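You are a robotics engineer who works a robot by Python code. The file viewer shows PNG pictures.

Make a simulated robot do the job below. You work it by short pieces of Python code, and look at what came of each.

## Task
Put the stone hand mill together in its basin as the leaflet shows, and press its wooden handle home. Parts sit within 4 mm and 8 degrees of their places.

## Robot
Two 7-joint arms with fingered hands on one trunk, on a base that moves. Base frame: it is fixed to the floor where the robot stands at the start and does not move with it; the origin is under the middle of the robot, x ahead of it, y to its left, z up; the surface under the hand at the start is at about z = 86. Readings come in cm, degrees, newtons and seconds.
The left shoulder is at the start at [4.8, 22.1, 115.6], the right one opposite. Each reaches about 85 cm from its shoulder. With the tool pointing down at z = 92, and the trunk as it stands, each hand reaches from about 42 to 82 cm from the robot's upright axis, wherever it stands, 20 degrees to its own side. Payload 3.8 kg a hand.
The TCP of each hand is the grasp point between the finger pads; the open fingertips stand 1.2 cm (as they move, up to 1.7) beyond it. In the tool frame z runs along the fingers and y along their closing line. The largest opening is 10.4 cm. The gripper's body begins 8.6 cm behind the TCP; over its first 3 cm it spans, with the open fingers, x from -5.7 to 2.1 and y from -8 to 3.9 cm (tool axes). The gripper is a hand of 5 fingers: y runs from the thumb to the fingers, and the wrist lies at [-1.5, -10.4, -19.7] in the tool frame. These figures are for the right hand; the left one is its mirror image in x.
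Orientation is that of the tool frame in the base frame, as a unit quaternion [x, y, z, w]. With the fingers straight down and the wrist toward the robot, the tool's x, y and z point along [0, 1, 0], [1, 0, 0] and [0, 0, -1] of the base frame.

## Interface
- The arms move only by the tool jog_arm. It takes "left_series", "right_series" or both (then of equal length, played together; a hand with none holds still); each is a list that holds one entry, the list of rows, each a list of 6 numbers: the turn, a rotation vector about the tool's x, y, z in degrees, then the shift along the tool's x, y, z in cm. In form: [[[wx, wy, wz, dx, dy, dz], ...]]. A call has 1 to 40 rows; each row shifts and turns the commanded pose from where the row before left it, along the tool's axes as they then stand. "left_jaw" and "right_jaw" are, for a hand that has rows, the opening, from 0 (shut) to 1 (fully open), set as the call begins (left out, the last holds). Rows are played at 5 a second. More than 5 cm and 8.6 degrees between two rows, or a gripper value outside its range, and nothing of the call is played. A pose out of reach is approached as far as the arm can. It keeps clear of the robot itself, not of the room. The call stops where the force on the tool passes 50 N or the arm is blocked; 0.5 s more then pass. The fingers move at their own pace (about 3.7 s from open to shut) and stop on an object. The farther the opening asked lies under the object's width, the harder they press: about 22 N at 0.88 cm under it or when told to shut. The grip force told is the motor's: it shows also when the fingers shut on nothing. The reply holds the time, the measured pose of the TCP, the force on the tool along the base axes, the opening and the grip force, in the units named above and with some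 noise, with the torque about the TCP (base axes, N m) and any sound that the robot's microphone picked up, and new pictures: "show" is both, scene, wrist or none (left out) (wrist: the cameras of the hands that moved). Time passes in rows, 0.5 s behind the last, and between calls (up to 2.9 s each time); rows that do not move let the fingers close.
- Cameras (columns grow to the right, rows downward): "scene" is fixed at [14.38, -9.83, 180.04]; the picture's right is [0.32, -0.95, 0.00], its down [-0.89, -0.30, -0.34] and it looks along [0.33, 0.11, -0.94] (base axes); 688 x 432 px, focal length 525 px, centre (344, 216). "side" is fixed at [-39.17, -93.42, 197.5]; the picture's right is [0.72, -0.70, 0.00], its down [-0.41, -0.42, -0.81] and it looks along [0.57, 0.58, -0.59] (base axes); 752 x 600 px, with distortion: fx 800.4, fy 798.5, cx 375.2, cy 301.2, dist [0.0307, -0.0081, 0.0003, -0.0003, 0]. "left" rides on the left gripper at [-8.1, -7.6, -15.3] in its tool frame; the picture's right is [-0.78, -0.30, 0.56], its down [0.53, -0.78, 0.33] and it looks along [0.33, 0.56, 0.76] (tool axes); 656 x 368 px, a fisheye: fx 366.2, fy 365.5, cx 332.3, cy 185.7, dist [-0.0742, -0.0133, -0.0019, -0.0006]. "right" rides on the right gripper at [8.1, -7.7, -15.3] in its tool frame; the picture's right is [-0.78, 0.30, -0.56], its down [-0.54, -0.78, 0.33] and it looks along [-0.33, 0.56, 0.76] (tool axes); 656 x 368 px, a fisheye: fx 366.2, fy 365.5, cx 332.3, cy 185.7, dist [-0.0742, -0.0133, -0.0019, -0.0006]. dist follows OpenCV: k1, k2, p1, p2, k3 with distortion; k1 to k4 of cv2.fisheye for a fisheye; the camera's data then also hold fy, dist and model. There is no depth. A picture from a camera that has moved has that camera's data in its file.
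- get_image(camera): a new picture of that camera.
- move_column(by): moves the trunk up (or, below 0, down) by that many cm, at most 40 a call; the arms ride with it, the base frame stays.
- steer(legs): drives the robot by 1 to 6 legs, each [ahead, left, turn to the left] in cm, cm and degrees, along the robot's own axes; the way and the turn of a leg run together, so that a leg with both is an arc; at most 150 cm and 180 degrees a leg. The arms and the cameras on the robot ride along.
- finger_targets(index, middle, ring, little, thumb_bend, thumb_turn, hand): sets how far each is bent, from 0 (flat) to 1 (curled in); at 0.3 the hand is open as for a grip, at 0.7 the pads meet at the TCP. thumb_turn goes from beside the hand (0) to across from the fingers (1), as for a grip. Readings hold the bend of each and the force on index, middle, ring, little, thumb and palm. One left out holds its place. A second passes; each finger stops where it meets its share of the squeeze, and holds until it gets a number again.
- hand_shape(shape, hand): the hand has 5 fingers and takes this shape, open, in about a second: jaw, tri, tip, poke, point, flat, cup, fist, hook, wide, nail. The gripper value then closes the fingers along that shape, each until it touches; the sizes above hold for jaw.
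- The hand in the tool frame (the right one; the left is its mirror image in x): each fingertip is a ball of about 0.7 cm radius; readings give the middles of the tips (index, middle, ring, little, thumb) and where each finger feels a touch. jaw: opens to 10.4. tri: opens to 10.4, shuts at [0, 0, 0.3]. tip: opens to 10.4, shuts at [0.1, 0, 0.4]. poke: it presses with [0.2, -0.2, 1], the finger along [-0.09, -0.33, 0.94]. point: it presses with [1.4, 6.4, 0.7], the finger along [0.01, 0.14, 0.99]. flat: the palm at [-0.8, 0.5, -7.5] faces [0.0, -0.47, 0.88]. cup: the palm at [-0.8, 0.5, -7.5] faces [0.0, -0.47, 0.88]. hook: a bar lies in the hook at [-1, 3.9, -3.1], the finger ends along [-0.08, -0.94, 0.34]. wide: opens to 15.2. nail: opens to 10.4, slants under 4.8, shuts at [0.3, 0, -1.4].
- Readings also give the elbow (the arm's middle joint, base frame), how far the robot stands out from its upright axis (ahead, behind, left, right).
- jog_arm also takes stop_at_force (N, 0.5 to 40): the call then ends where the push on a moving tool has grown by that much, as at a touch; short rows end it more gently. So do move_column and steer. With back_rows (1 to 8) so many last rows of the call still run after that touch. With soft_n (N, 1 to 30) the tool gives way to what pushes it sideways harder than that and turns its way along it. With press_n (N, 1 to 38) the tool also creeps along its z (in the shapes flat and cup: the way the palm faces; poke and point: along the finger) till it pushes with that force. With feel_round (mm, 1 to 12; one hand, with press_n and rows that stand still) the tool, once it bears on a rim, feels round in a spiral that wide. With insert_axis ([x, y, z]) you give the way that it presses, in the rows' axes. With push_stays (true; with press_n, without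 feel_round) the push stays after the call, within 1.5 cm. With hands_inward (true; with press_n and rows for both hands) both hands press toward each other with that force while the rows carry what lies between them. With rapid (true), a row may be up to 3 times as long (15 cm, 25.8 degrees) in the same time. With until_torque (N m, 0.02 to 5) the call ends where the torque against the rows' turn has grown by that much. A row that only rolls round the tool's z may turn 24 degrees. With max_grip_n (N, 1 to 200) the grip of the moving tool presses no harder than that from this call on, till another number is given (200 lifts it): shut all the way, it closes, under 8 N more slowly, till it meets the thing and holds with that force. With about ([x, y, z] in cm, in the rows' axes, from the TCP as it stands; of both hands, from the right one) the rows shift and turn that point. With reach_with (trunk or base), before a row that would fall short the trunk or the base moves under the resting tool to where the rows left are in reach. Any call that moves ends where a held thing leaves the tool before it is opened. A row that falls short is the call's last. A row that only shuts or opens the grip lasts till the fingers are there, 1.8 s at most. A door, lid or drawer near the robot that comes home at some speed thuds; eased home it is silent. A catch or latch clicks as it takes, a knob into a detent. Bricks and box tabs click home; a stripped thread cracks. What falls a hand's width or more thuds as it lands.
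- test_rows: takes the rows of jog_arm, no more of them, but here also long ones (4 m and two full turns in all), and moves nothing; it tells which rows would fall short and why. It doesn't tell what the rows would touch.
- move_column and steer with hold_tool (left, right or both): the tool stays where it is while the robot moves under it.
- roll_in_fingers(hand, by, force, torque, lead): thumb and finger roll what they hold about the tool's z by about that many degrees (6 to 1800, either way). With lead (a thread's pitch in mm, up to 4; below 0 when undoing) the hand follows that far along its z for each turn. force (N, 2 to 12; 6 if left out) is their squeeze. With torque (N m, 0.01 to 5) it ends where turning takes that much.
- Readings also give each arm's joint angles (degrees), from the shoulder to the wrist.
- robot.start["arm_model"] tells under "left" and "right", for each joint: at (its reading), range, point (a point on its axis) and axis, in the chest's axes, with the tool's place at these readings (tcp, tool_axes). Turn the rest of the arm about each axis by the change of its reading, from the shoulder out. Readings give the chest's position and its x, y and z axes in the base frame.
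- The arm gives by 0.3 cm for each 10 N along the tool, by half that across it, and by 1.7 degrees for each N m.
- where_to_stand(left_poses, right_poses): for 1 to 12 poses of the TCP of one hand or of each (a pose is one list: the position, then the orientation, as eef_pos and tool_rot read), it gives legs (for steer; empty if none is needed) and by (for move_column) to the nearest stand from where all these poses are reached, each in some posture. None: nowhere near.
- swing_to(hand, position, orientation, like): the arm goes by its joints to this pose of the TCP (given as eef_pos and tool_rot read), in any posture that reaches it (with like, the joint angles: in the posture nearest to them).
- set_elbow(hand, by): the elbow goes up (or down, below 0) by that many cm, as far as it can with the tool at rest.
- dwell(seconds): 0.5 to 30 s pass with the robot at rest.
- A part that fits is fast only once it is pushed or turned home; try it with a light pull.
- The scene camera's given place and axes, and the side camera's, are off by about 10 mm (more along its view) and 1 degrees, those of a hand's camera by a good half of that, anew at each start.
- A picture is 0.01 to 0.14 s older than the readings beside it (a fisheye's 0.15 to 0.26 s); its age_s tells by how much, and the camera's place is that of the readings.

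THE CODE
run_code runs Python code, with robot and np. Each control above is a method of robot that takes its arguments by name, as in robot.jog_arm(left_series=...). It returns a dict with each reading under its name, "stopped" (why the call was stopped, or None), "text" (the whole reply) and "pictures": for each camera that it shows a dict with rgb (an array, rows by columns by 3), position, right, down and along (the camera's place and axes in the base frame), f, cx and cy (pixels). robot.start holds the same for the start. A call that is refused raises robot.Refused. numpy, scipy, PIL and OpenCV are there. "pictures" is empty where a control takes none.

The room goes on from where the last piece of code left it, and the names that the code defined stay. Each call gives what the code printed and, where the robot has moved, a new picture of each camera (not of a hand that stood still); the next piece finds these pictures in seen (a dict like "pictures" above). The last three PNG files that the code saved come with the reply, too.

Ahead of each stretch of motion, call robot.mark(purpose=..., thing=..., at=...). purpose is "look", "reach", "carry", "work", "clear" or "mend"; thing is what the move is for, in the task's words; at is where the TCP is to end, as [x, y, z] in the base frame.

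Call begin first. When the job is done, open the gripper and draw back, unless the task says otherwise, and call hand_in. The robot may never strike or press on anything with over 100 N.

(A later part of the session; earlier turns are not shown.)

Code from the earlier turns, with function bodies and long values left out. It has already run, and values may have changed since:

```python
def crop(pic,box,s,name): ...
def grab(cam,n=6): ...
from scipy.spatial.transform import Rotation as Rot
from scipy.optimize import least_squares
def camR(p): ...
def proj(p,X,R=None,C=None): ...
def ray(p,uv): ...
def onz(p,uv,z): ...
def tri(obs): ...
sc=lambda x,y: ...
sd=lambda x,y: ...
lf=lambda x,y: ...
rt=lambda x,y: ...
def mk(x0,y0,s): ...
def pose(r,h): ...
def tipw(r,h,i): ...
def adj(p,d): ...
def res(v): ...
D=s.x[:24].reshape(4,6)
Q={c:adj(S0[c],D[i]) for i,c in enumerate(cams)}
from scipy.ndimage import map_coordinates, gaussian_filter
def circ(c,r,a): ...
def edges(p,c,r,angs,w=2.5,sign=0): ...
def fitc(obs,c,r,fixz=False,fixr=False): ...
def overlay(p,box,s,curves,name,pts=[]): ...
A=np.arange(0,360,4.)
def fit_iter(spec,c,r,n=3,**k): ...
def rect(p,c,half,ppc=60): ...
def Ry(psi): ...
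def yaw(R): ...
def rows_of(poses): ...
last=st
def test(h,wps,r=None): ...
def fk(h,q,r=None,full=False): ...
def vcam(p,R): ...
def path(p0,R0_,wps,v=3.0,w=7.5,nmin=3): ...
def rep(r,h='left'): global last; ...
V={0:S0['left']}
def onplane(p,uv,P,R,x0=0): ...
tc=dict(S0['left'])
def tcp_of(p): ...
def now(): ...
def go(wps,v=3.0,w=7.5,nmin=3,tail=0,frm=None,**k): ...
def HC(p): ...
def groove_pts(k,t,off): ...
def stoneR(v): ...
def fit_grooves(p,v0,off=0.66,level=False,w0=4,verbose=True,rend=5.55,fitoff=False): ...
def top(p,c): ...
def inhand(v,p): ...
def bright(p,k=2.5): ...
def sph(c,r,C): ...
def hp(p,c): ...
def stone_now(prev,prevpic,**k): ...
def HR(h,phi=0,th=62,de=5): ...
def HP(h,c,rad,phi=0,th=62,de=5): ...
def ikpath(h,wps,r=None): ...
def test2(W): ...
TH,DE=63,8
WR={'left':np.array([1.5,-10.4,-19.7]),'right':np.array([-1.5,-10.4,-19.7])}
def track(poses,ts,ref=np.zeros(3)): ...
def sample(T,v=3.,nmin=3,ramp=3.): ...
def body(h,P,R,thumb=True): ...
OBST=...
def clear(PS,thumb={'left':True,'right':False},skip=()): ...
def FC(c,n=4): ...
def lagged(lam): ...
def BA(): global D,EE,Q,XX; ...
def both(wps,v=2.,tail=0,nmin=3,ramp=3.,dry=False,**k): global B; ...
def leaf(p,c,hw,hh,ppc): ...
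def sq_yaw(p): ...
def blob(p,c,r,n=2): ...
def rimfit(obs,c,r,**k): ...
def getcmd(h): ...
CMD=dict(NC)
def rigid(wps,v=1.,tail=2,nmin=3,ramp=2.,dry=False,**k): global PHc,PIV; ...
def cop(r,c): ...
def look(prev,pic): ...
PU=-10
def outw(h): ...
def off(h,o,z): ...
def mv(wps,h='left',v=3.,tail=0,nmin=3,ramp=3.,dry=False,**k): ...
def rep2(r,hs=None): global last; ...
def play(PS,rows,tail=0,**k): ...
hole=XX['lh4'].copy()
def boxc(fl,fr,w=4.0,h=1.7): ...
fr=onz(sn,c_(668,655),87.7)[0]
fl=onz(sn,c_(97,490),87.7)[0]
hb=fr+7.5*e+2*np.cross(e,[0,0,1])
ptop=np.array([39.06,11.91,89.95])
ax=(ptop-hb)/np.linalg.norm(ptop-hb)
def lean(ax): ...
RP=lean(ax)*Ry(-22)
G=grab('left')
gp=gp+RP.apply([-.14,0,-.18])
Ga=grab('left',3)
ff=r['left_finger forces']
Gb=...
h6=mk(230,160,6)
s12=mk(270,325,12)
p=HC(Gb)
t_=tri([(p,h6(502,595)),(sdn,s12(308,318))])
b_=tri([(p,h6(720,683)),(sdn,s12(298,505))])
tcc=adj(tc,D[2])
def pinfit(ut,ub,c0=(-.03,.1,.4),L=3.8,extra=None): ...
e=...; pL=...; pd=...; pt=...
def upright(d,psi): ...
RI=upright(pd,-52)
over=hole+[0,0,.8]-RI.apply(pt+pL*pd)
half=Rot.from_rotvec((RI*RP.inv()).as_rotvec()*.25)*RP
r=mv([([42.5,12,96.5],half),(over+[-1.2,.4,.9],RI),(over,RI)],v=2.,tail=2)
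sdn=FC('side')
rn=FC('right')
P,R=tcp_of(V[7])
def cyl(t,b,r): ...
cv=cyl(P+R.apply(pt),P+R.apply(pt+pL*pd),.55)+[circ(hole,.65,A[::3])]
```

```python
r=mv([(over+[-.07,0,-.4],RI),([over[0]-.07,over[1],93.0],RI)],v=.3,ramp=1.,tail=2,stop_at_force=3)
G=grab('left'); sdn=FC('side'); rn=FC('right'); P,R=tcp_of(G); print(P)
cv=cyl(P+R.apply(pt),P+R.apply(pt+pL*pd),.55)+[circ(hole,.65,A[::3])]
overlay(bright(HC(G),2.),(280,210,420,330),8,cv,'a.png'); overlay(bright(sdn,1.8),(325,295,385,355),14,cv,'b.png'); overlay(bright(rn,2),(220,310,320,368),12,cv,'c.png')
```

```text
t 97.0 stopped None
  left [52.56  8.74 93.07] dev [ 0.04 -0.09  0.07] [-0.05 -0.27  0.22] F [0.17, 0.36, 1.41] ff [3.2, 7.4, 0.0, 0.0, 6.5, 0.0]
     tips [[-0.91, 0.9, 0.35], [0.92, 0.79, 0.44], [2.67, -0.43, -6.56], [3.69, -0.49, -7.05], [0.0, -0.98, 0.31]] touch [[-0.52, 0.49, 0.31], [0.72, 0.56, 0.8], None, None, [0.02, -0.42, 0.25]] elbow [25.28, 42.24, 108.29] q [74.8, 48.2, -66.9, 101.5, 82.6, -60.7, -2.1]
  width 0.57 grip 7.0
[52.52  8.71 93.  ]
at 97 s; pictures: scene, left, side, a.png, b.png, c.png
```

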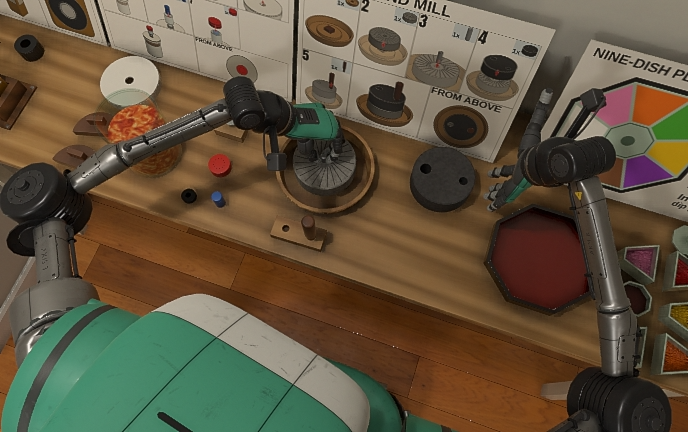

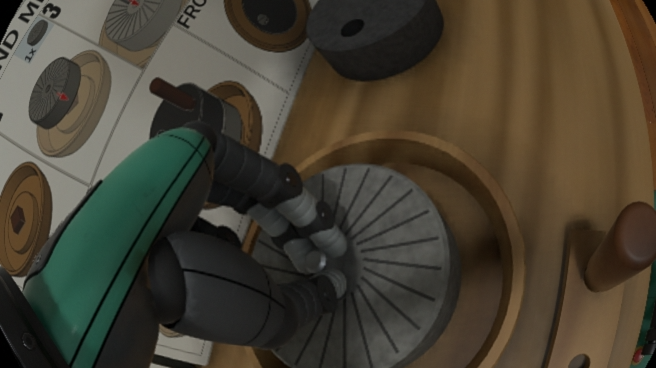

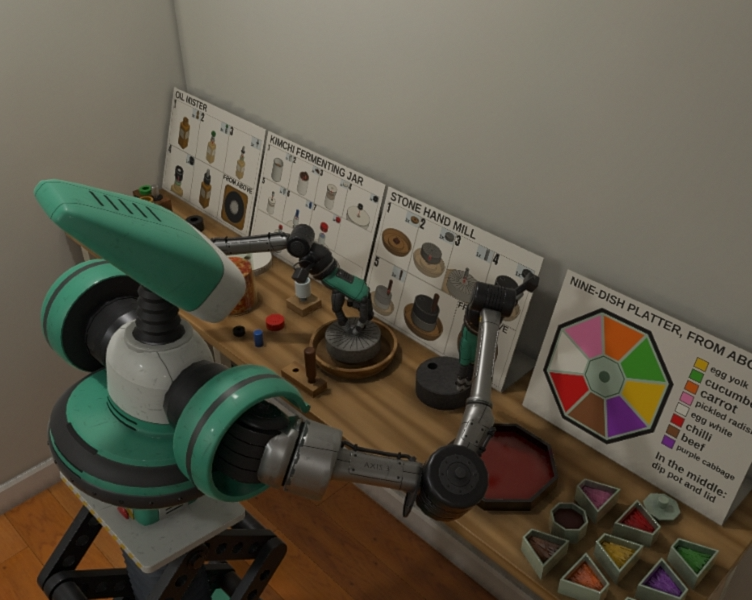

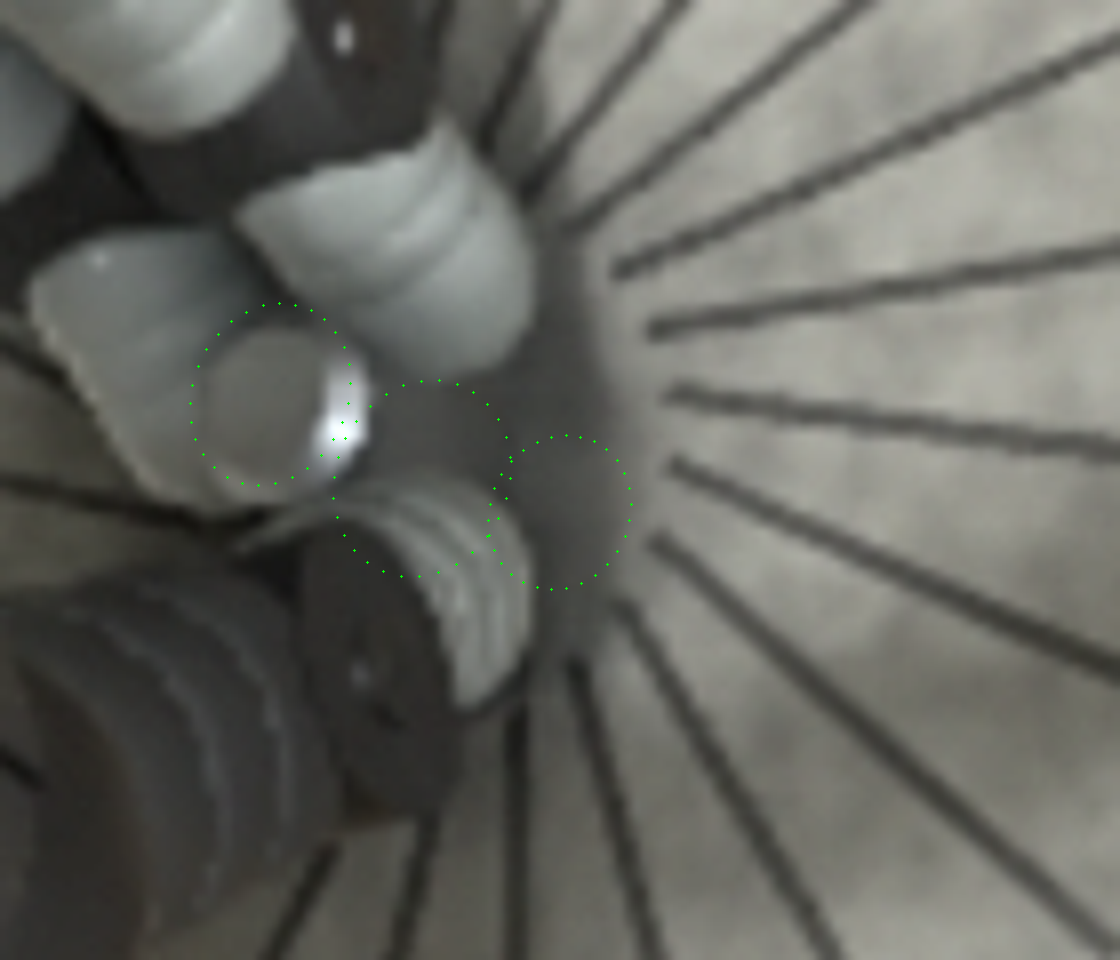

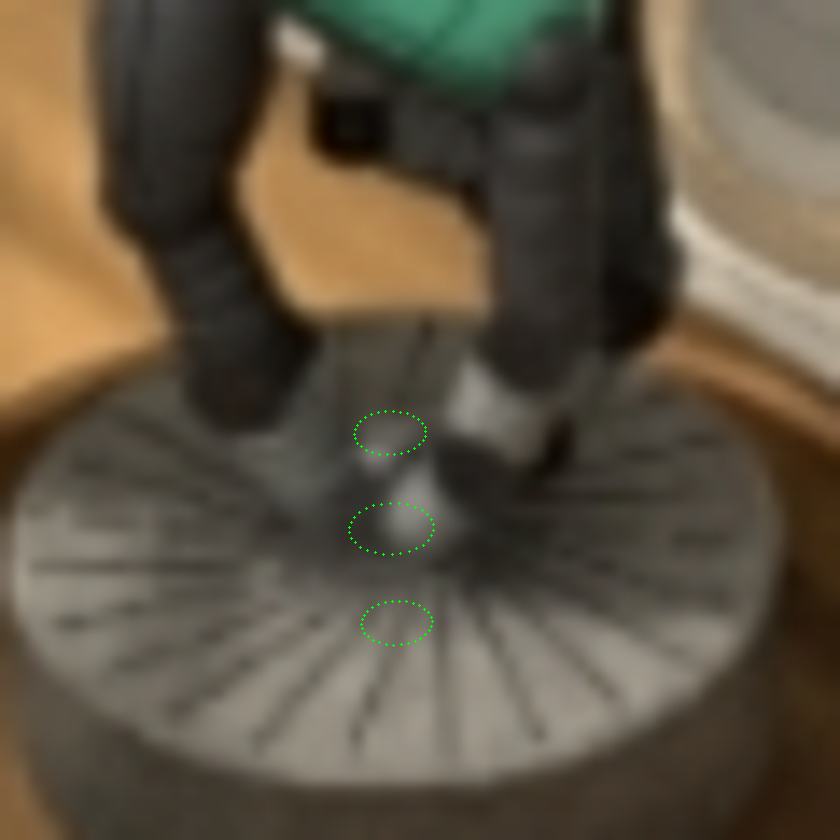

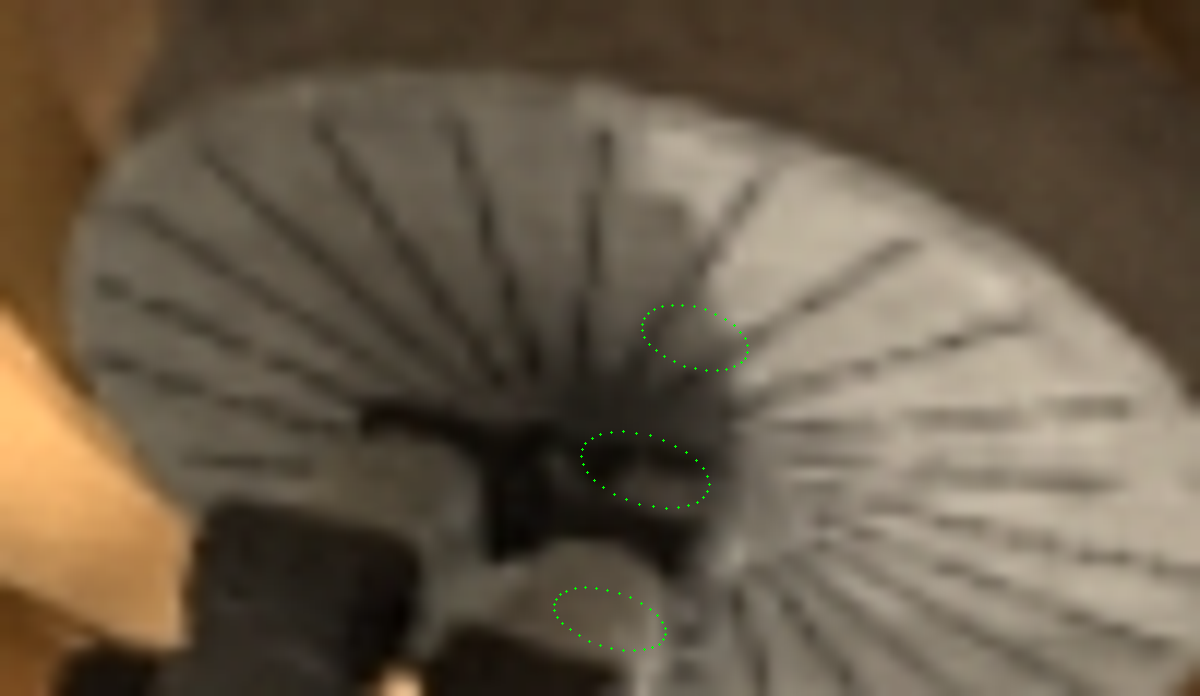

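```python
c0=CMD['left'][0].copy()
robot.mark(purpose='clear',thing='pin',at=(c0+[0,0,5]).tolist())
r=rep2(robot.jog_arm(left_series=[[[0.]*6]],left_jaw=.25,max_grip_n=200),['left'])
r=mv([(c0+[0,0,5],RI)],v=2.,left_jaw=.7)
r=rep2(robot.finger_targets(index=.06,middle=.03,ring=.06,little=0,thumb_bend=.5,thumb_turn=.97,hand='left'),['left'])
G=grab('left'); sdn=FC('side'); rn=FC('right'); sn=FC('scene')
cv=[circ(hole,.65,A[::3]),circ(hole+[0,0,1.6],.5,A[::3])]
overlay(bright(HC(G),2.),(310,220,430,330),8,cv,'a.png'); overlay(bright(sdn,1.8),(325,305,385,355),14,cv,'b.png'); overlay(bright(rn,2),(220,310,320,368),12,cv,'c.png')
```

```text
t 98.5 stopped None
  left [52.55  8.78 93.08] dev [ 0.03 -0.05  0.08] [ 0.06 -0.23  0.22] F [-0.06, 0.12, 2.32] ff [0.0, 2.0, 0.1, 0.1, 0.7, 0.0]
     tips [[-0.87, 2.0, 0.42], [0.97, 2.5, 0.4], [2.48, -0.69, -5.77], [3.69, -0.78, -6.3], [0.0, -2.29, 0.21]] touch [None, [1.28, 2.4, 1.18], None, None, [0.59, -2.32, 1.17]] elbow [24.9, 42.03, 108.51] q [74.8, 48.1, -66.9, 101.5, 82.6, -60.8, -2.2]
t 99.8 stopped None
  left [52.74  8.85 97.91] dev [ 0.22  0.02 -0.09] [ 0.06 -0.23  0.22] F [0.6, 0.3, -0.1] ff [0.0, 0.1, 0.0, 0.0, 0.0, 0.0]
     tips [[-0.95, 4.41, 0.39], [0.9, 4.35, 0.43], [2.51, -0.69, -5.46], [3.57, -0.93, -6.26], [-0.04, -4.46, 0.21]] touch None elbow [25.55, 41.98, 110.38] q [79.8, 47.7, -65.5, 101.4, 85.9, -65.4, -0.8]
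  width 7.57 grip 0.1
t 101.1 stopped None
  left [52.76  8.85 97.88] dev [ 0.24  0.02 -0.12] [ 0.06 -0.23  0.22] F [0.32, 0.14, 0.02] ff [0.1, 0.0, 0.1, 0.1, 0.1, 0.1]
     tips [[-0.93, 8.02, -0.92], [0.94, 8.56, -0.67], [2.49, 0.09, -3.28], [3.78, -0.29, -4.28], [-0.42, -3.52, 0.32]] touch None elbow [25.55, 41.98, 110.38] q [79.7, 47.7, -65.5, 101.4, 85.9, -65.4, -0.8]
at 101 s; pictures: scene, left, side, a.png, b.png, c.png
```

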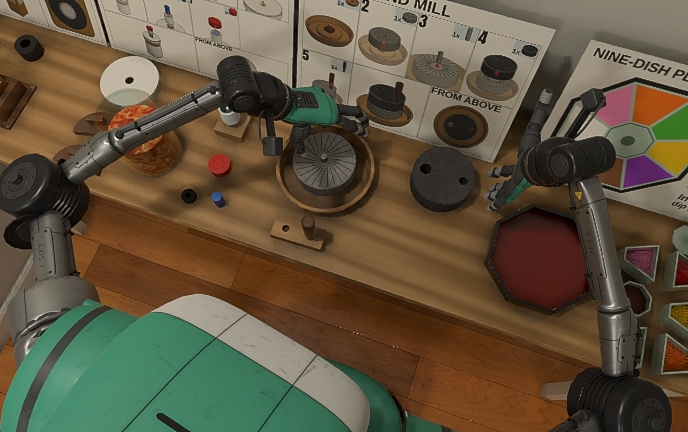

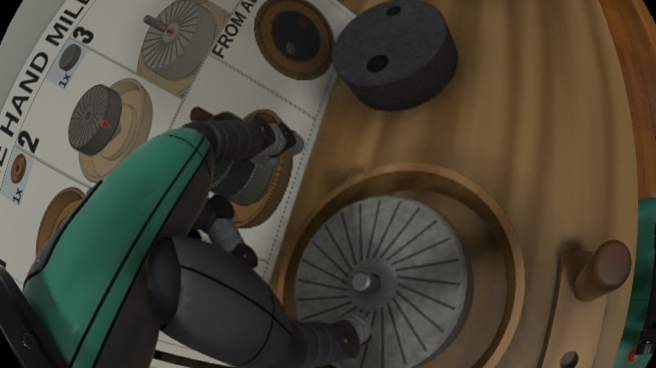

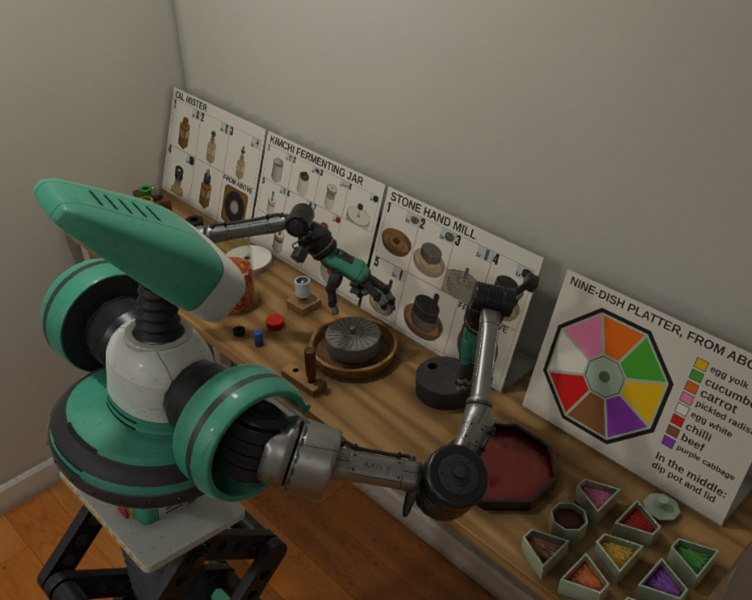

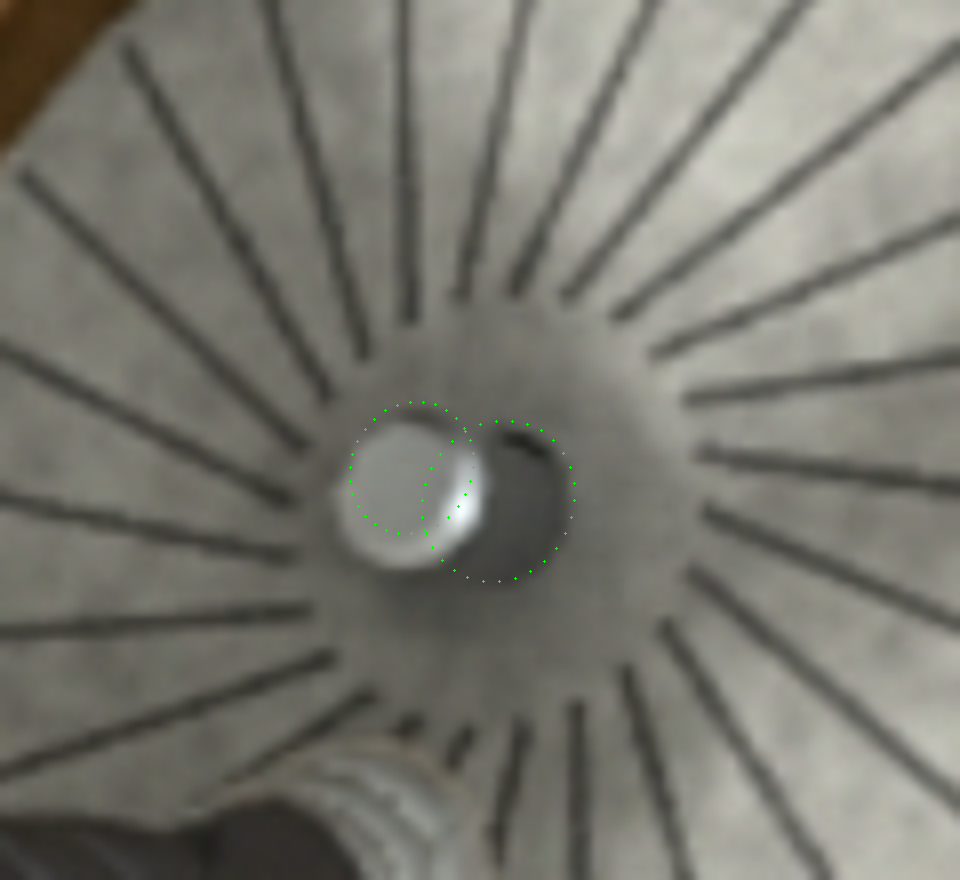

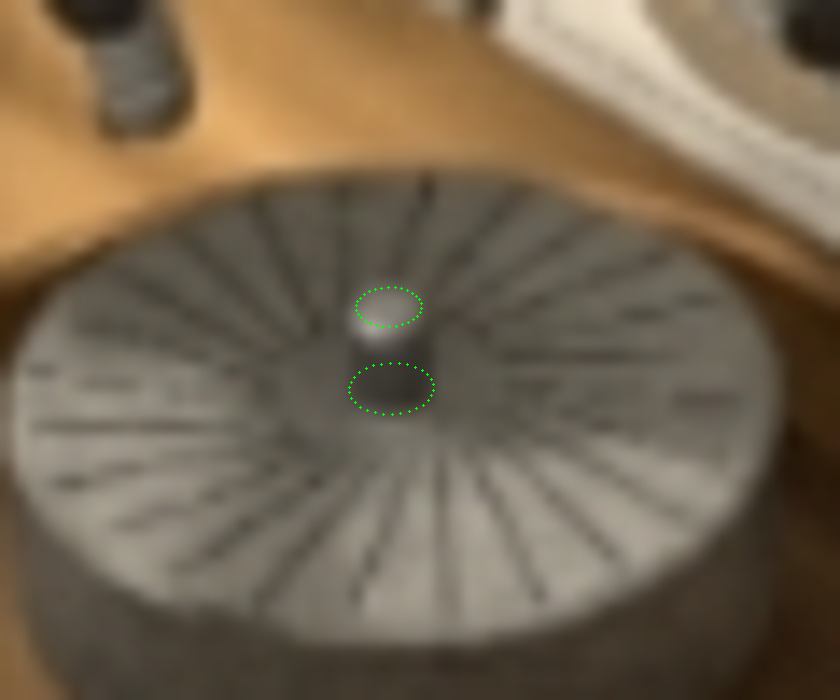

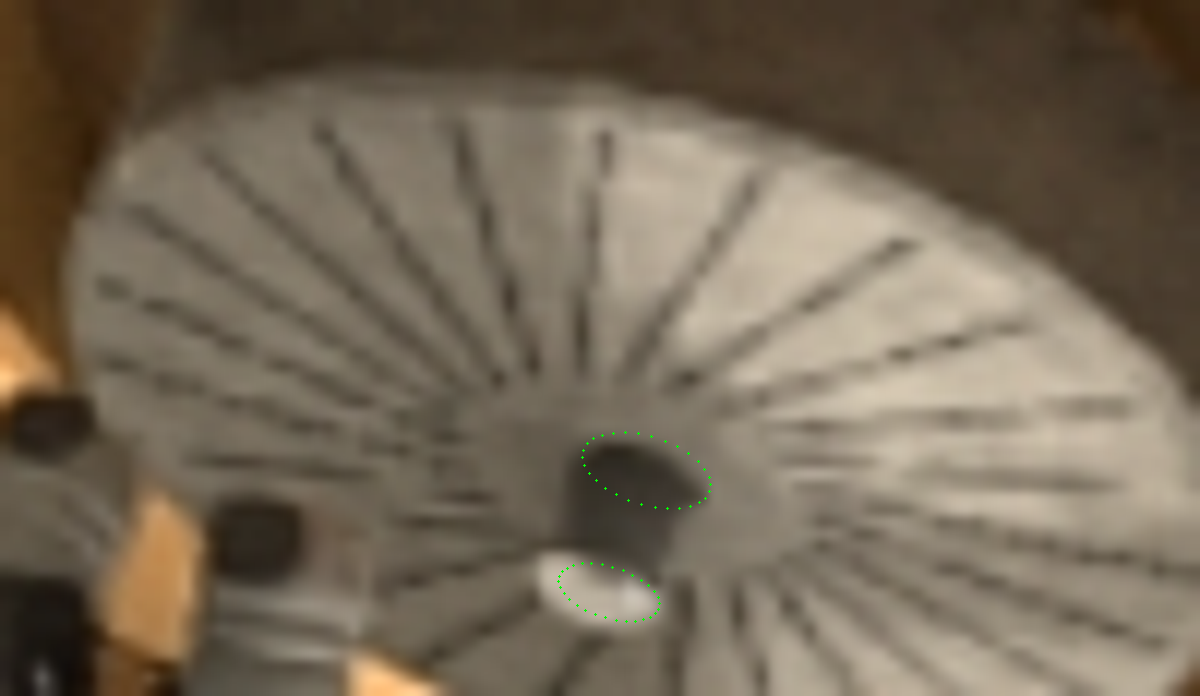

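```python
up,e=fit_iter([(Q[c],A) for c in('scene','right','L1','L4','L5')],[57.62,-13.6,90.4],5.97); print('upper',up,e)
OBST['pin']=(hole[:2],.6,93.5); OBST['handle']=([38.7,6.5],1.2,96.3)
preL=HP('left',[up[0],up[1],94],9,PU,TH,DE)
rv=(preL[1]*RI.inv()).as_rotvec(); Rm=Rot.from_rotvec(rv*.5)*RI
w0=CMD['left'][0]+RI.apply(WR['left']); w1=preL[0]+preL[1].apply(WR['left'])
T={'left':track([CMD['left'],((w0+w1)/2+[-1.5,0,1]-Rm.apply(WR['left']),Rm),preL],[0,.5,1],WR['left'])}
PS,rows=sample(T,v=3.5); n=len(rows['left']); cl=clear({'left':PS['left'],'right':[CMD['right']]*(n+1)}); print(n,cl)
t=robot.test_rows(left_series=[rows['left']]); print(t['text'])
if 'every row' in t['text'] and min(v[0] for v in cl.values())>2:
    robot.mark(purpose='reach',thing='upper stone, with both hands',at=HP('left',[up[0],up[1],88],5.5,PU,TH,DE)[0].tolist())
    r=play(PS,rows)
    robot.finger_targets(index=.13,middle=.095,ring=.13,hand='left')
    r=rep2(robot.finger_targets(index=.14,middle=.10,ring=.14,hand='right')); print(r['left_bend'],r['right_bend'])
    for h in('left','right'):
        P,R=HP(h,[0,0,1.0],7.6,0,TH,DE); X=P+R.apply(last[h+'_fingertips']); print(h,X,np.hypot(X[:,0],X[:,1]))
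    U0=grab('left')
```

```text
upper [ 57.64 -13.59  90.37   6.01] 0.02595035241932564
18 {'l-handle': (6.6, 4), 'l-upper': (3.6, 18), 'l-lower': (4.3, 13), 'l-basin': (4.8, 14), 'l-pin': (7.0, 12), 'l-leaflet': (5.4, 18), 'r-upper': (3.6, 18), 'r-platter': (5.7, 18), 'hands': (6.5, 18)}
every row is in reach
left fingertips at the last pose, as now bent (base frame): [[60.7, -6.6, 96.0], [59.0, -6.2, 95.1], [55.9, -7.2, 103.5], [54.8, -6.4, 104.1], [57.8, -12.5, 105.5]]
t 105.2 stopped None
  left [ 58.12 -10.63 102.53] dev [0.05 0.04 0.04] [-0.04  0.15 -0.17] F [0.0, 0.4, -0.2] ff [0.0, 0.0, 0.0, 0.0, 0.0, 0.1]
     tips [[-1.16, 9.22, -1.88], [1.0, 10.2, -1.62], [3.04, 8.11, -1.13], [5.08, 6.86, -3.16], [-1.23, -3.64, 0.17]] touch None elbow [33.61, 25.03, 112.35] q [88.8, 11.3, -66.6, 65.2, 87.9, -83.0, 129.0]
t 107.8 stopped None
  left [ 58.1  -10.64 102.49] dev [ 0.03  0.03 -0.  ] [-0.04  0.09 -0.26] F [-0.01, -0.07, -0.05] ff [0.1, 0.0, 0.1, 0.0, 0.0, 0.0]
     tips [[-0.85, 8.24, -1.13], [1.03, 9.49, -0.93], [3.02, 8.33, -1.12], [5.33, 7.6, -3.59], [-1.16, -3.56, 0.14]] touch None elbow [33.61, 25.03, 112.35] q [88.8, 11.4, -66.7, 65.3, 87.8, -82.9, 128.9]
  right [ 57.02 -16.42 102.5 ] dev [-0.    0.01  0.01] [-0.16 -0.23  0.09] F [0.08, 0.17, 0.19] ff [0.1, 0.0, 0.0, 0.0, 0.1, 0.0]
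     tips [[0.91, 7.88, -0.8], [-1.15, 9.19, -0.65], [-2.97, 8.21, -1.01], [-5.44, 7.72, -3.83], [10.72, -4.68, -9.0]] touch None elbow [23.99, -43.01, 108.27] q [70.8, 50.0, -46.0, 94.1, -93.6, 89.1, -45.2]
[0.13, 0.08, 0.12, 0.0, 0.55, 1.0] [0.14, 0.1, 0.14, 0.0, 0.01, 0.0]
left [[ 1.71  6.3   2.85]
 [ 0.02  6.68  1.39]
 [-2.11  6.33  2.22]
 [-4.65  8.2   3.66]
 [ 0.63 -0.19 12.73]] [6.52 6.68 6.67 9.42 0.66]
right [[ 1.75 -5.84  3.02]
 [-0.12 -6.3   1.51]
 [-2.07 -6.17  2.29]
 [-4.75 -8.47  3.64]
 [ 9.38 -7.44 19.16]] [ 6.09  6.3   6.51  9.71 11.98]
at 108 s; pictures: scene, left, side
```

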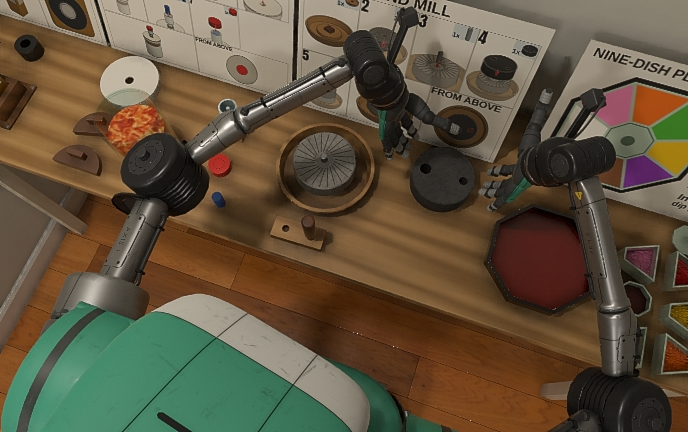

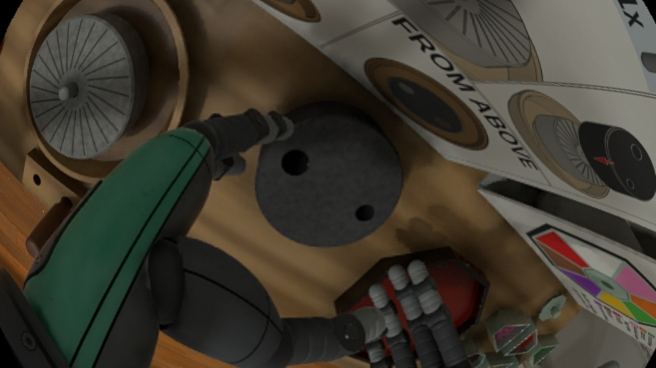

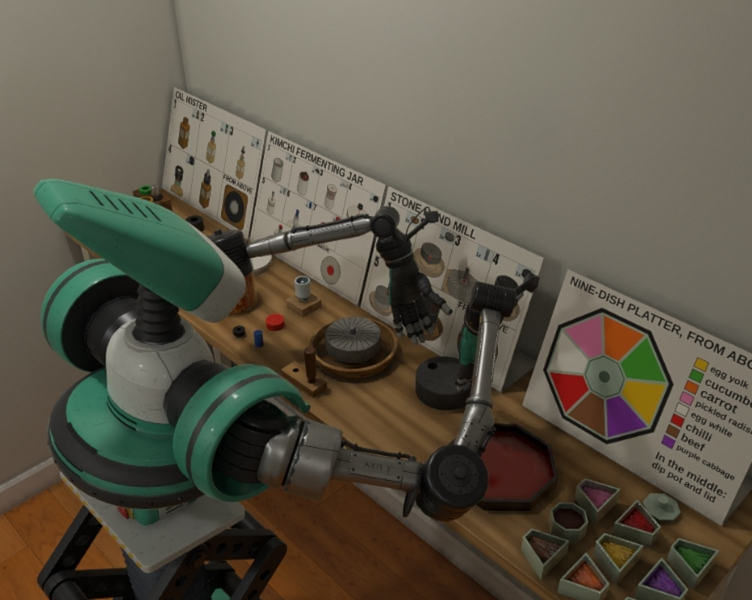

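```python
def HH(h,z,rad): return HP(h,[up[0],up[1],z],rad+(0 if h=='left' else .27),PU,TH,DE)
T={h:track([CMD[h],HH(h,88.8,8.7),HH(h,87.4,7.8),HH(h,87.3,5.25)],[0,.36,.52,1]) for h in CMD}
PS,rows=sample(T,v=1.6); t=robot.test_rows(left_series=[rows['left']],right_series=[rows['right']]); print(len(rows['left']),t['text'])
if 'every row' in t['text']:
    r=play(PS,rows,tail=2)
    PIV=np.array([up[0],up[1],88.3]); PHc=PU
    if min(abs(r['left_mean force'][1]),abs(r['right_mean force'][1]))>15:
        robot.mark(purpose='carry',thing='upper stone',at=HP('left',[hole[0],hole[1],93.1],5.25,PU+4.5,TH,DE)[0].tolist())
        r=rigid([(0,0,1.7)],v=.6)
    U1=grab('left'); crop(bright(U1,2.5),(180,60,440,320),5,'a.png')
```

```text
12 every row is in reach
left fingertips at the last pose, as now bent (base frame): [[60.1, -10.0, 89.2], [58.5, -9.3, 87.7], [56.2, -9.3, 88.5], [54.2, -7.1, 89.9], [57.9, -16.2, 99.0]]
right fingertips at the last pose, as now bent (base frame): [[58.8, -17.6, 89.4], [56.9, -17.8, 87.9], [54.9, -17.3, 88.7], [52.0, -19.2, 90.0], [65.9, -20.5, 105.5]]
t 111.1 stopped None
  left [ 57.88 -12.98  95.66] dev [ 0.46  1.39 -0.13] [ 3.49 -0.22  0.65] F [2.08, 21.91, 1.66] ff [7.5, 6.5, 8.7, 0.0, 0.0, 0.0]
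     tips [[-0.92, 8.65, -1.3], [1.06, 9.62, -1.14], [3.06, 8.62, -1.34], [5.39, 7.6, -3.73], [-1.21, -3.52, 0.23]] touch [[-0.73, 8.29, -0.87], [1.06, 9.44, -0.73], [2.89, 8.43, -0.89], None, None] elbow [33.56, 23.18, 110.42] q [85.1, 7.1, -71.6, 62.1, 83.1, -78.3, 129.9]
  right [ 57.65 -14.06  95.75] dev [-0.   -1.01 -0.04] [-3.16  0.43 -0.55] F [-5.08, -17.48, 1.42] ff [2.5, 7.4, 8.0, 0.0, 0.1, 0.0]
     tips [[0.88, 8.83, -1.55], [-1.12, 9.67, -1.25], [-2.94, 8.63, -1.29], [-5.44, 7.72, -3.83], [10.72, -4.68, -9.0]] touch [[0.64, 8.51, -1.15], [-1.01, 9.5, -0.75], [-2.93, 8.44, -0.99], None, None] elbow [24.66, -41.8, 106.06] q [66.8, 46.7, -50.7, 93.3, -100.2, 84.1, -44.2]
t 112.8 stopped None
  left [ 58.08 -13.14  96.8 ] dev [ 0.66  1.23 -0.69] [ 2.59 -0.22  0.23] F [4.35, 19.98, -6.05] ff [7.5, 6.5, 6.8, 0.0, 0.1, 0.0]
     tips [[-1.04, 8.59, -1.37], [0.98, 9.73, -1.05], [3.09, 8.68, -1.29], [5.39, 7.6, -3.73], [-1.21, -3.52, 0.23]] touch [[-0.74, 8.39, -1.03], [1.04, 9.52, -0.74], [2.73, 8.48, -1.07], None, None] elbow [33.84, 22.85, 110.96] q [85.8, 7.1, -70.5, 62.4, 83.6, -79.1, 129.8]
  right [ 57.8  -14.35  96.91] dev [ 0.15 -1.3  -0.58] [-2.73  0.75 -0.45] F [-4.48, -19.78, -6.79] ff [3.9, 8.4, 7.8, 0.0, 0.1, 0.1]
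     tips [[0.89, 8.99, -1.67], [-1.23, 9.91, -1.25], [-3.13, 8.76, -1.53], [-5.44, 7.72, -3.83], [10.72, -4.68, -9.0]] touch [[0.68, 8.63, -1.28], [-1.09, 9.74, -0.83], [-3.08, 8.62, -1.06], None, None] elbow [24.46, -41.86, 106.36] q [67.9, 46.7, -50.2, 93.5, -99.4, 85.4, -43.7]
at 113 s; pictures: scene, right, left, side, a.png
```

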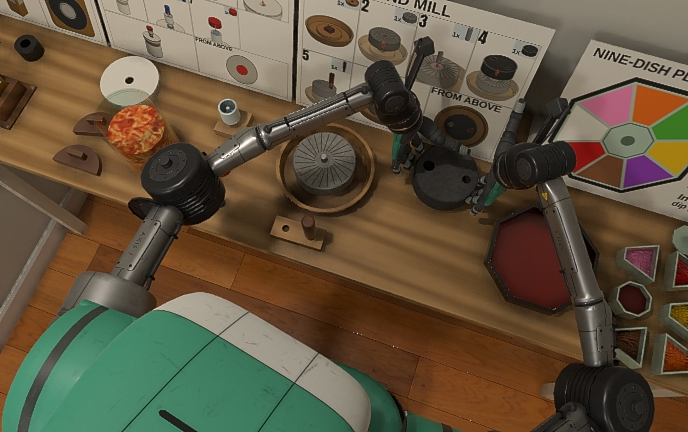

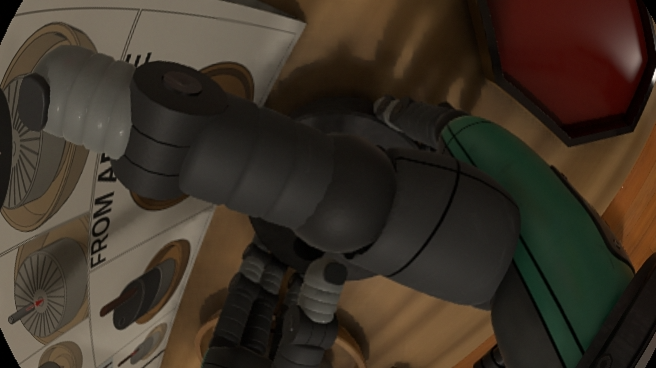

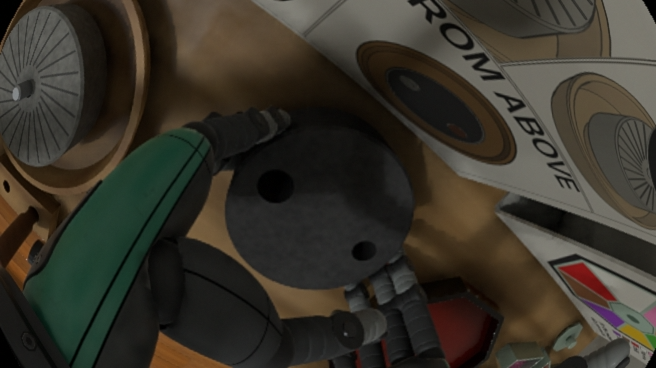

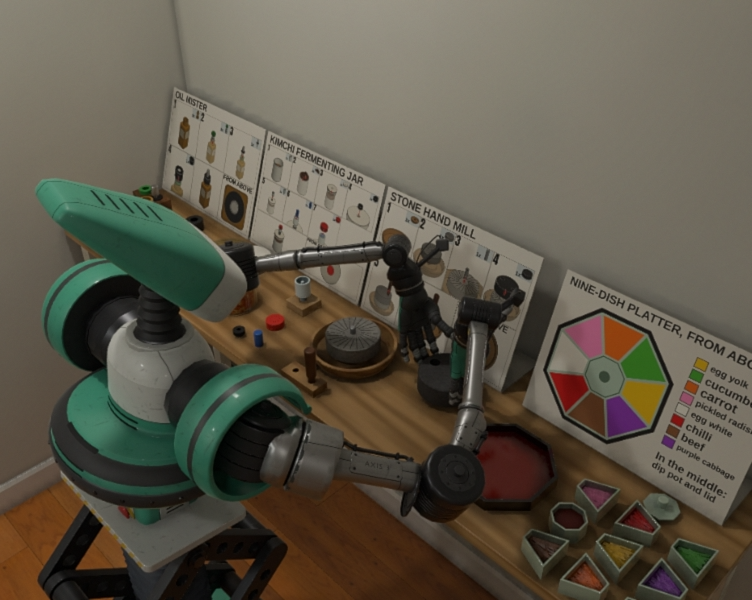

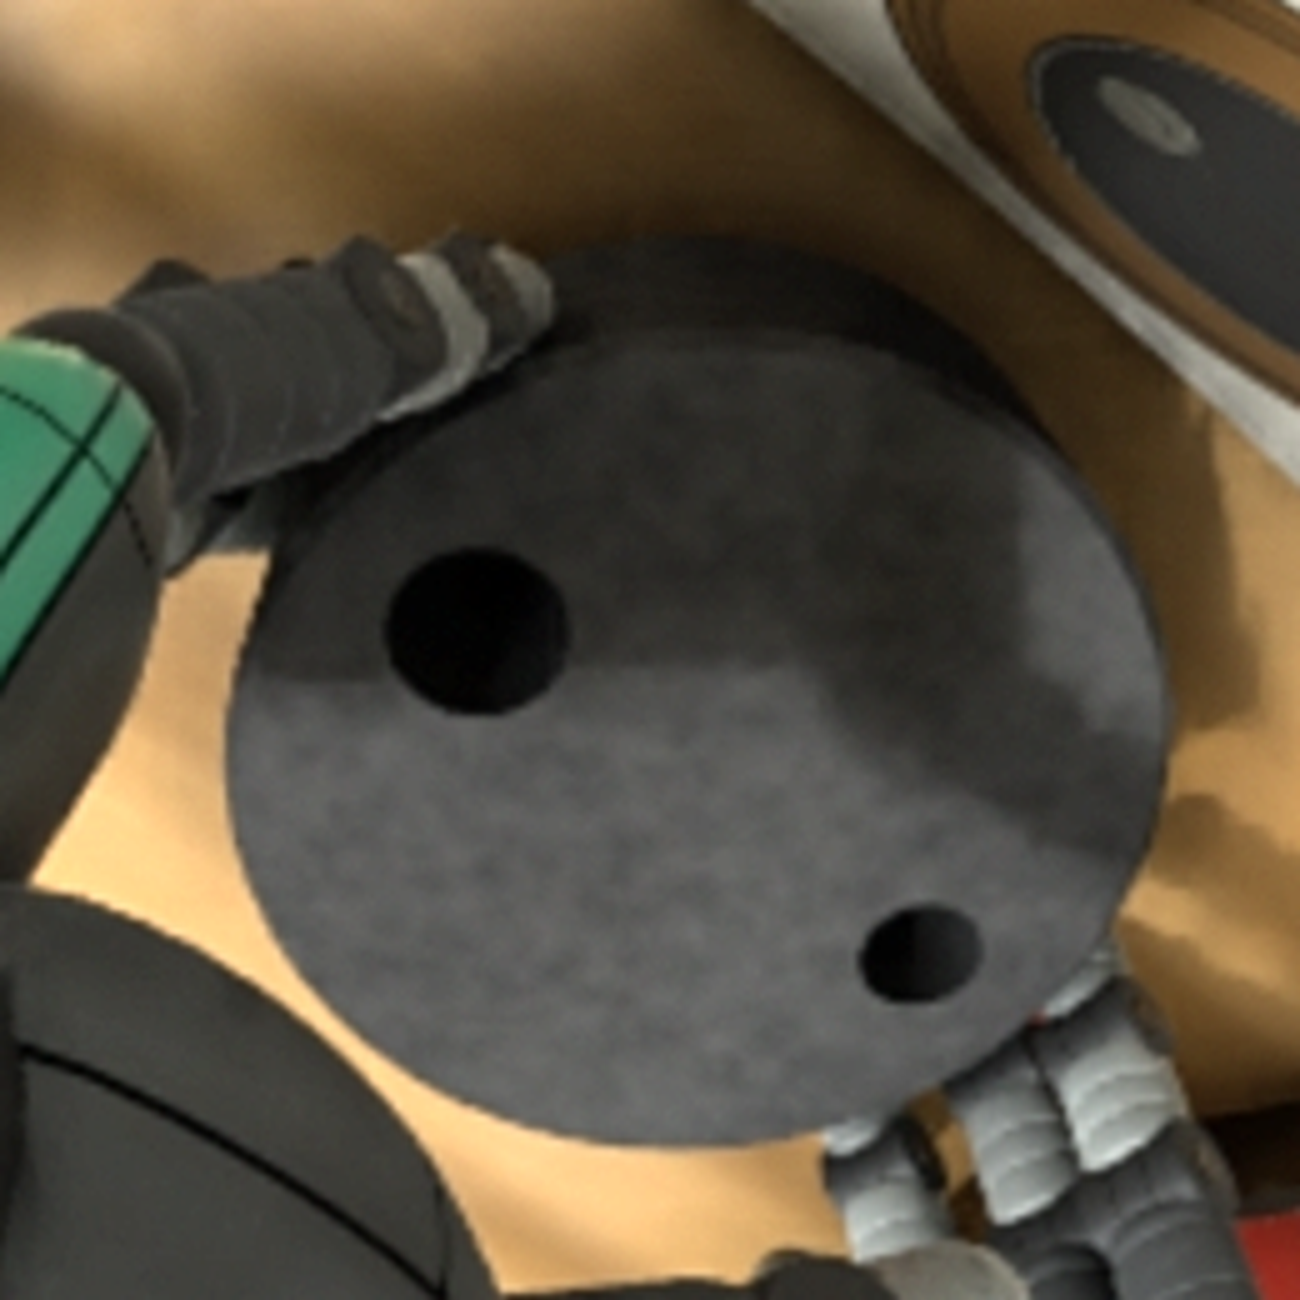

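```python
AA=np.arange(0,360,2.); SIL=np.vstack([circ([0,0,z],r_,AA) for r_,z in((5.85,0),(6,-.15),(6,-4.4),(5.85,-4.55))])
HOL=[(np.array([0,3.6,0]),1.05),(np.array([0,-3.8,0]),.82)]
def fit_upper(pics,v0,show=None):
    v=np.array(v0,float); N=np.c_[np.cos(np.radians(A)),np.sin(np.radians(A))]
    for w in(7,4,2,1.5):
        R=stoneR(v); O=[]
        for p,useh,uses in pics:
            im=p['rgb'].astype(float); g=np.log(im.mean(2)+8); smp=lambda u,g=g:map_coordinates(g,[u[...,1],u[...,0]],order=1,mode='nearest')
            ww=w if p.get('model')=='fisheye' else min(w,3); ss=np.arange(-ww,ww+.01,.1)
            def search(uv,n,thr):
                U=uv[:,None]+ss[None,:,None]*n[:,None]; gr=gaussian_filter(np.exp(smp(U+.7*n[:,None]))-np.exp(smp(U-.7*n[:,None])),(0,3)); i=gr.argmax(1); E=U[np.arange(len(i)),i]
                return E,(i>0)&(i<len(ss)-1)&(smp(E+2*n)-smp(E-2*n)>thr)
            if uses:
                uv=proj(p,R.apply(SIL)+v[:3]); j=(uv@N.T).argmax(0); E,ok=search(uv[j],N,.25)
                o=E+2.5*N; ok&=(smp(o,im[...,0])>1.35*smp(o,im[...,2]))|(uses==2); O.append((p,SIL[j][ok],E[ok],N[ok]))
            if useh:
                for c,r_ in HOL:
                    a=np.arange(0,360,15.); X=circ(c,r_,a); uv=proj(p,R.apply(X)+v[:3]); t=proj(p,R.apply(circ(c,r_,a+1))+v[:3])-uv
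                    n=np.c_[t[:,1],-t[:,0]]; n/=np.linalg.norm(n,axis=1)[:,None]; n*=np.sign((n*(uv-uv.mean(0))).sum(1))[:,None]
                    E,ok=search(uv,n,.12); O.append((p,X[ok],E[ok],n[ok]))
        O=[o for o in O if len(o[1])]
        f=lambda x:np.concatenate([((proj(p,stoneR(x).apply(X)+x[:3])-E)*n).sum(1) for p,X,E,n in O])
        s=least_squares(f,v,loss='cauchy',f_scale=max(.3,w/5)); v=s.x
    print('upper',v,'n',len(s.fun),'med %.2f'%np.median(abs(s.fun))); return v
def ucurves(v): return [stoneR(v).apply(X)+v[:3] for X in [circ([0,0,-.15],6,A),circ([0,0,-4.4],6,A)]+[circ(c,r_,A[::3]) for c,r_ in HOL]]
u0=fit_upper([(HC(U0),1,1)],[57.64,-13.6,90.55,0,0,-.9])
fit_upper([(Q['scene'],1,1),(Q['side'],0,1)],[57.64,-13.6,90.55,0,0,-.9]); fit_upper([(Q['L1'],1,1)],[57.64,-13.6,90.55,0,0,-.9])
u1=fit_upper([(HC(U1),1,1)],[57.8,-13.9,91.6,0,0,-.9]); sn=FC('scene'); fit_upper([(HC(U1),1,1),(sn,1,1)],u1)
overlay(bright(HC(U1),2.5),(200,80,440,310),5,ucurves(u1),'a.png')
d=np.array([52.62,8.66,91.8+1.6+.8+4.55])-u1[:3]; dphi=3.5-u1[5]; print(d,dphi)
wp=[(-.6,1,d[2]-1.8,0,dphi*.1),(d[0]*.45,d[1]*.4,d[2]+1,0,dphi*.5),(d[0]+.3,d[1]-1.8,d[2]+.9,0,dphi),(d[0],d[1],d[2],0,dphi)]
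PS,rows=rigid(wp,v=2.,ramp=3.,dry=True); print(len(rows['left']),clear(PS,skip=('upper',)),robot.test_rows(left_series=[rows['left']],right_series=[rows['right']])['text'][:150])
```

```text
upper [ 57.52 -13.65  90.58  -0.01  -0.42  -1.14] n 120 med 0.18
upper [ 57.62 -13.63  90.5   -0.41   0.33  -1.3 ] n 133 med 0.10
upper [ 57.67 -13.61  90.52   0.08   0.05  -1.08] n 112 med 0.11
upper [ 57.75 -13.96  91.62   1.34  -0.15  -2.07] n 89 med 0.20
upper [ 57.74 -13.99  91.59   1.75   0.    -2.4 ] n 172 med 0.17
[-5.13 22.62  7.13] 5.568823724560135
19 {'l-lower': (3.5, 19), 'l-basin': (5.7, 0), 'l-pin': (2.9, 15), 'l-leaflet': (5.2, 0), 'r-lower': (3.5, 19), 'r-basin': (6.0, 19), 'r-platter': (6.0, 0), 'r-pin': (4.4, 19), 'r-leaflet': (7.2, 0), 'hands': (-0.3, 0)} every row is in reach
left fingertips at the last pose, as now bent (base frame): [[54.8, 13.1, 97.7], [53.0, 13.6, 96.4], [50.9, 13.5, 97.2], [48.4,
at 113 s; pictures: scene, side, a.png
```

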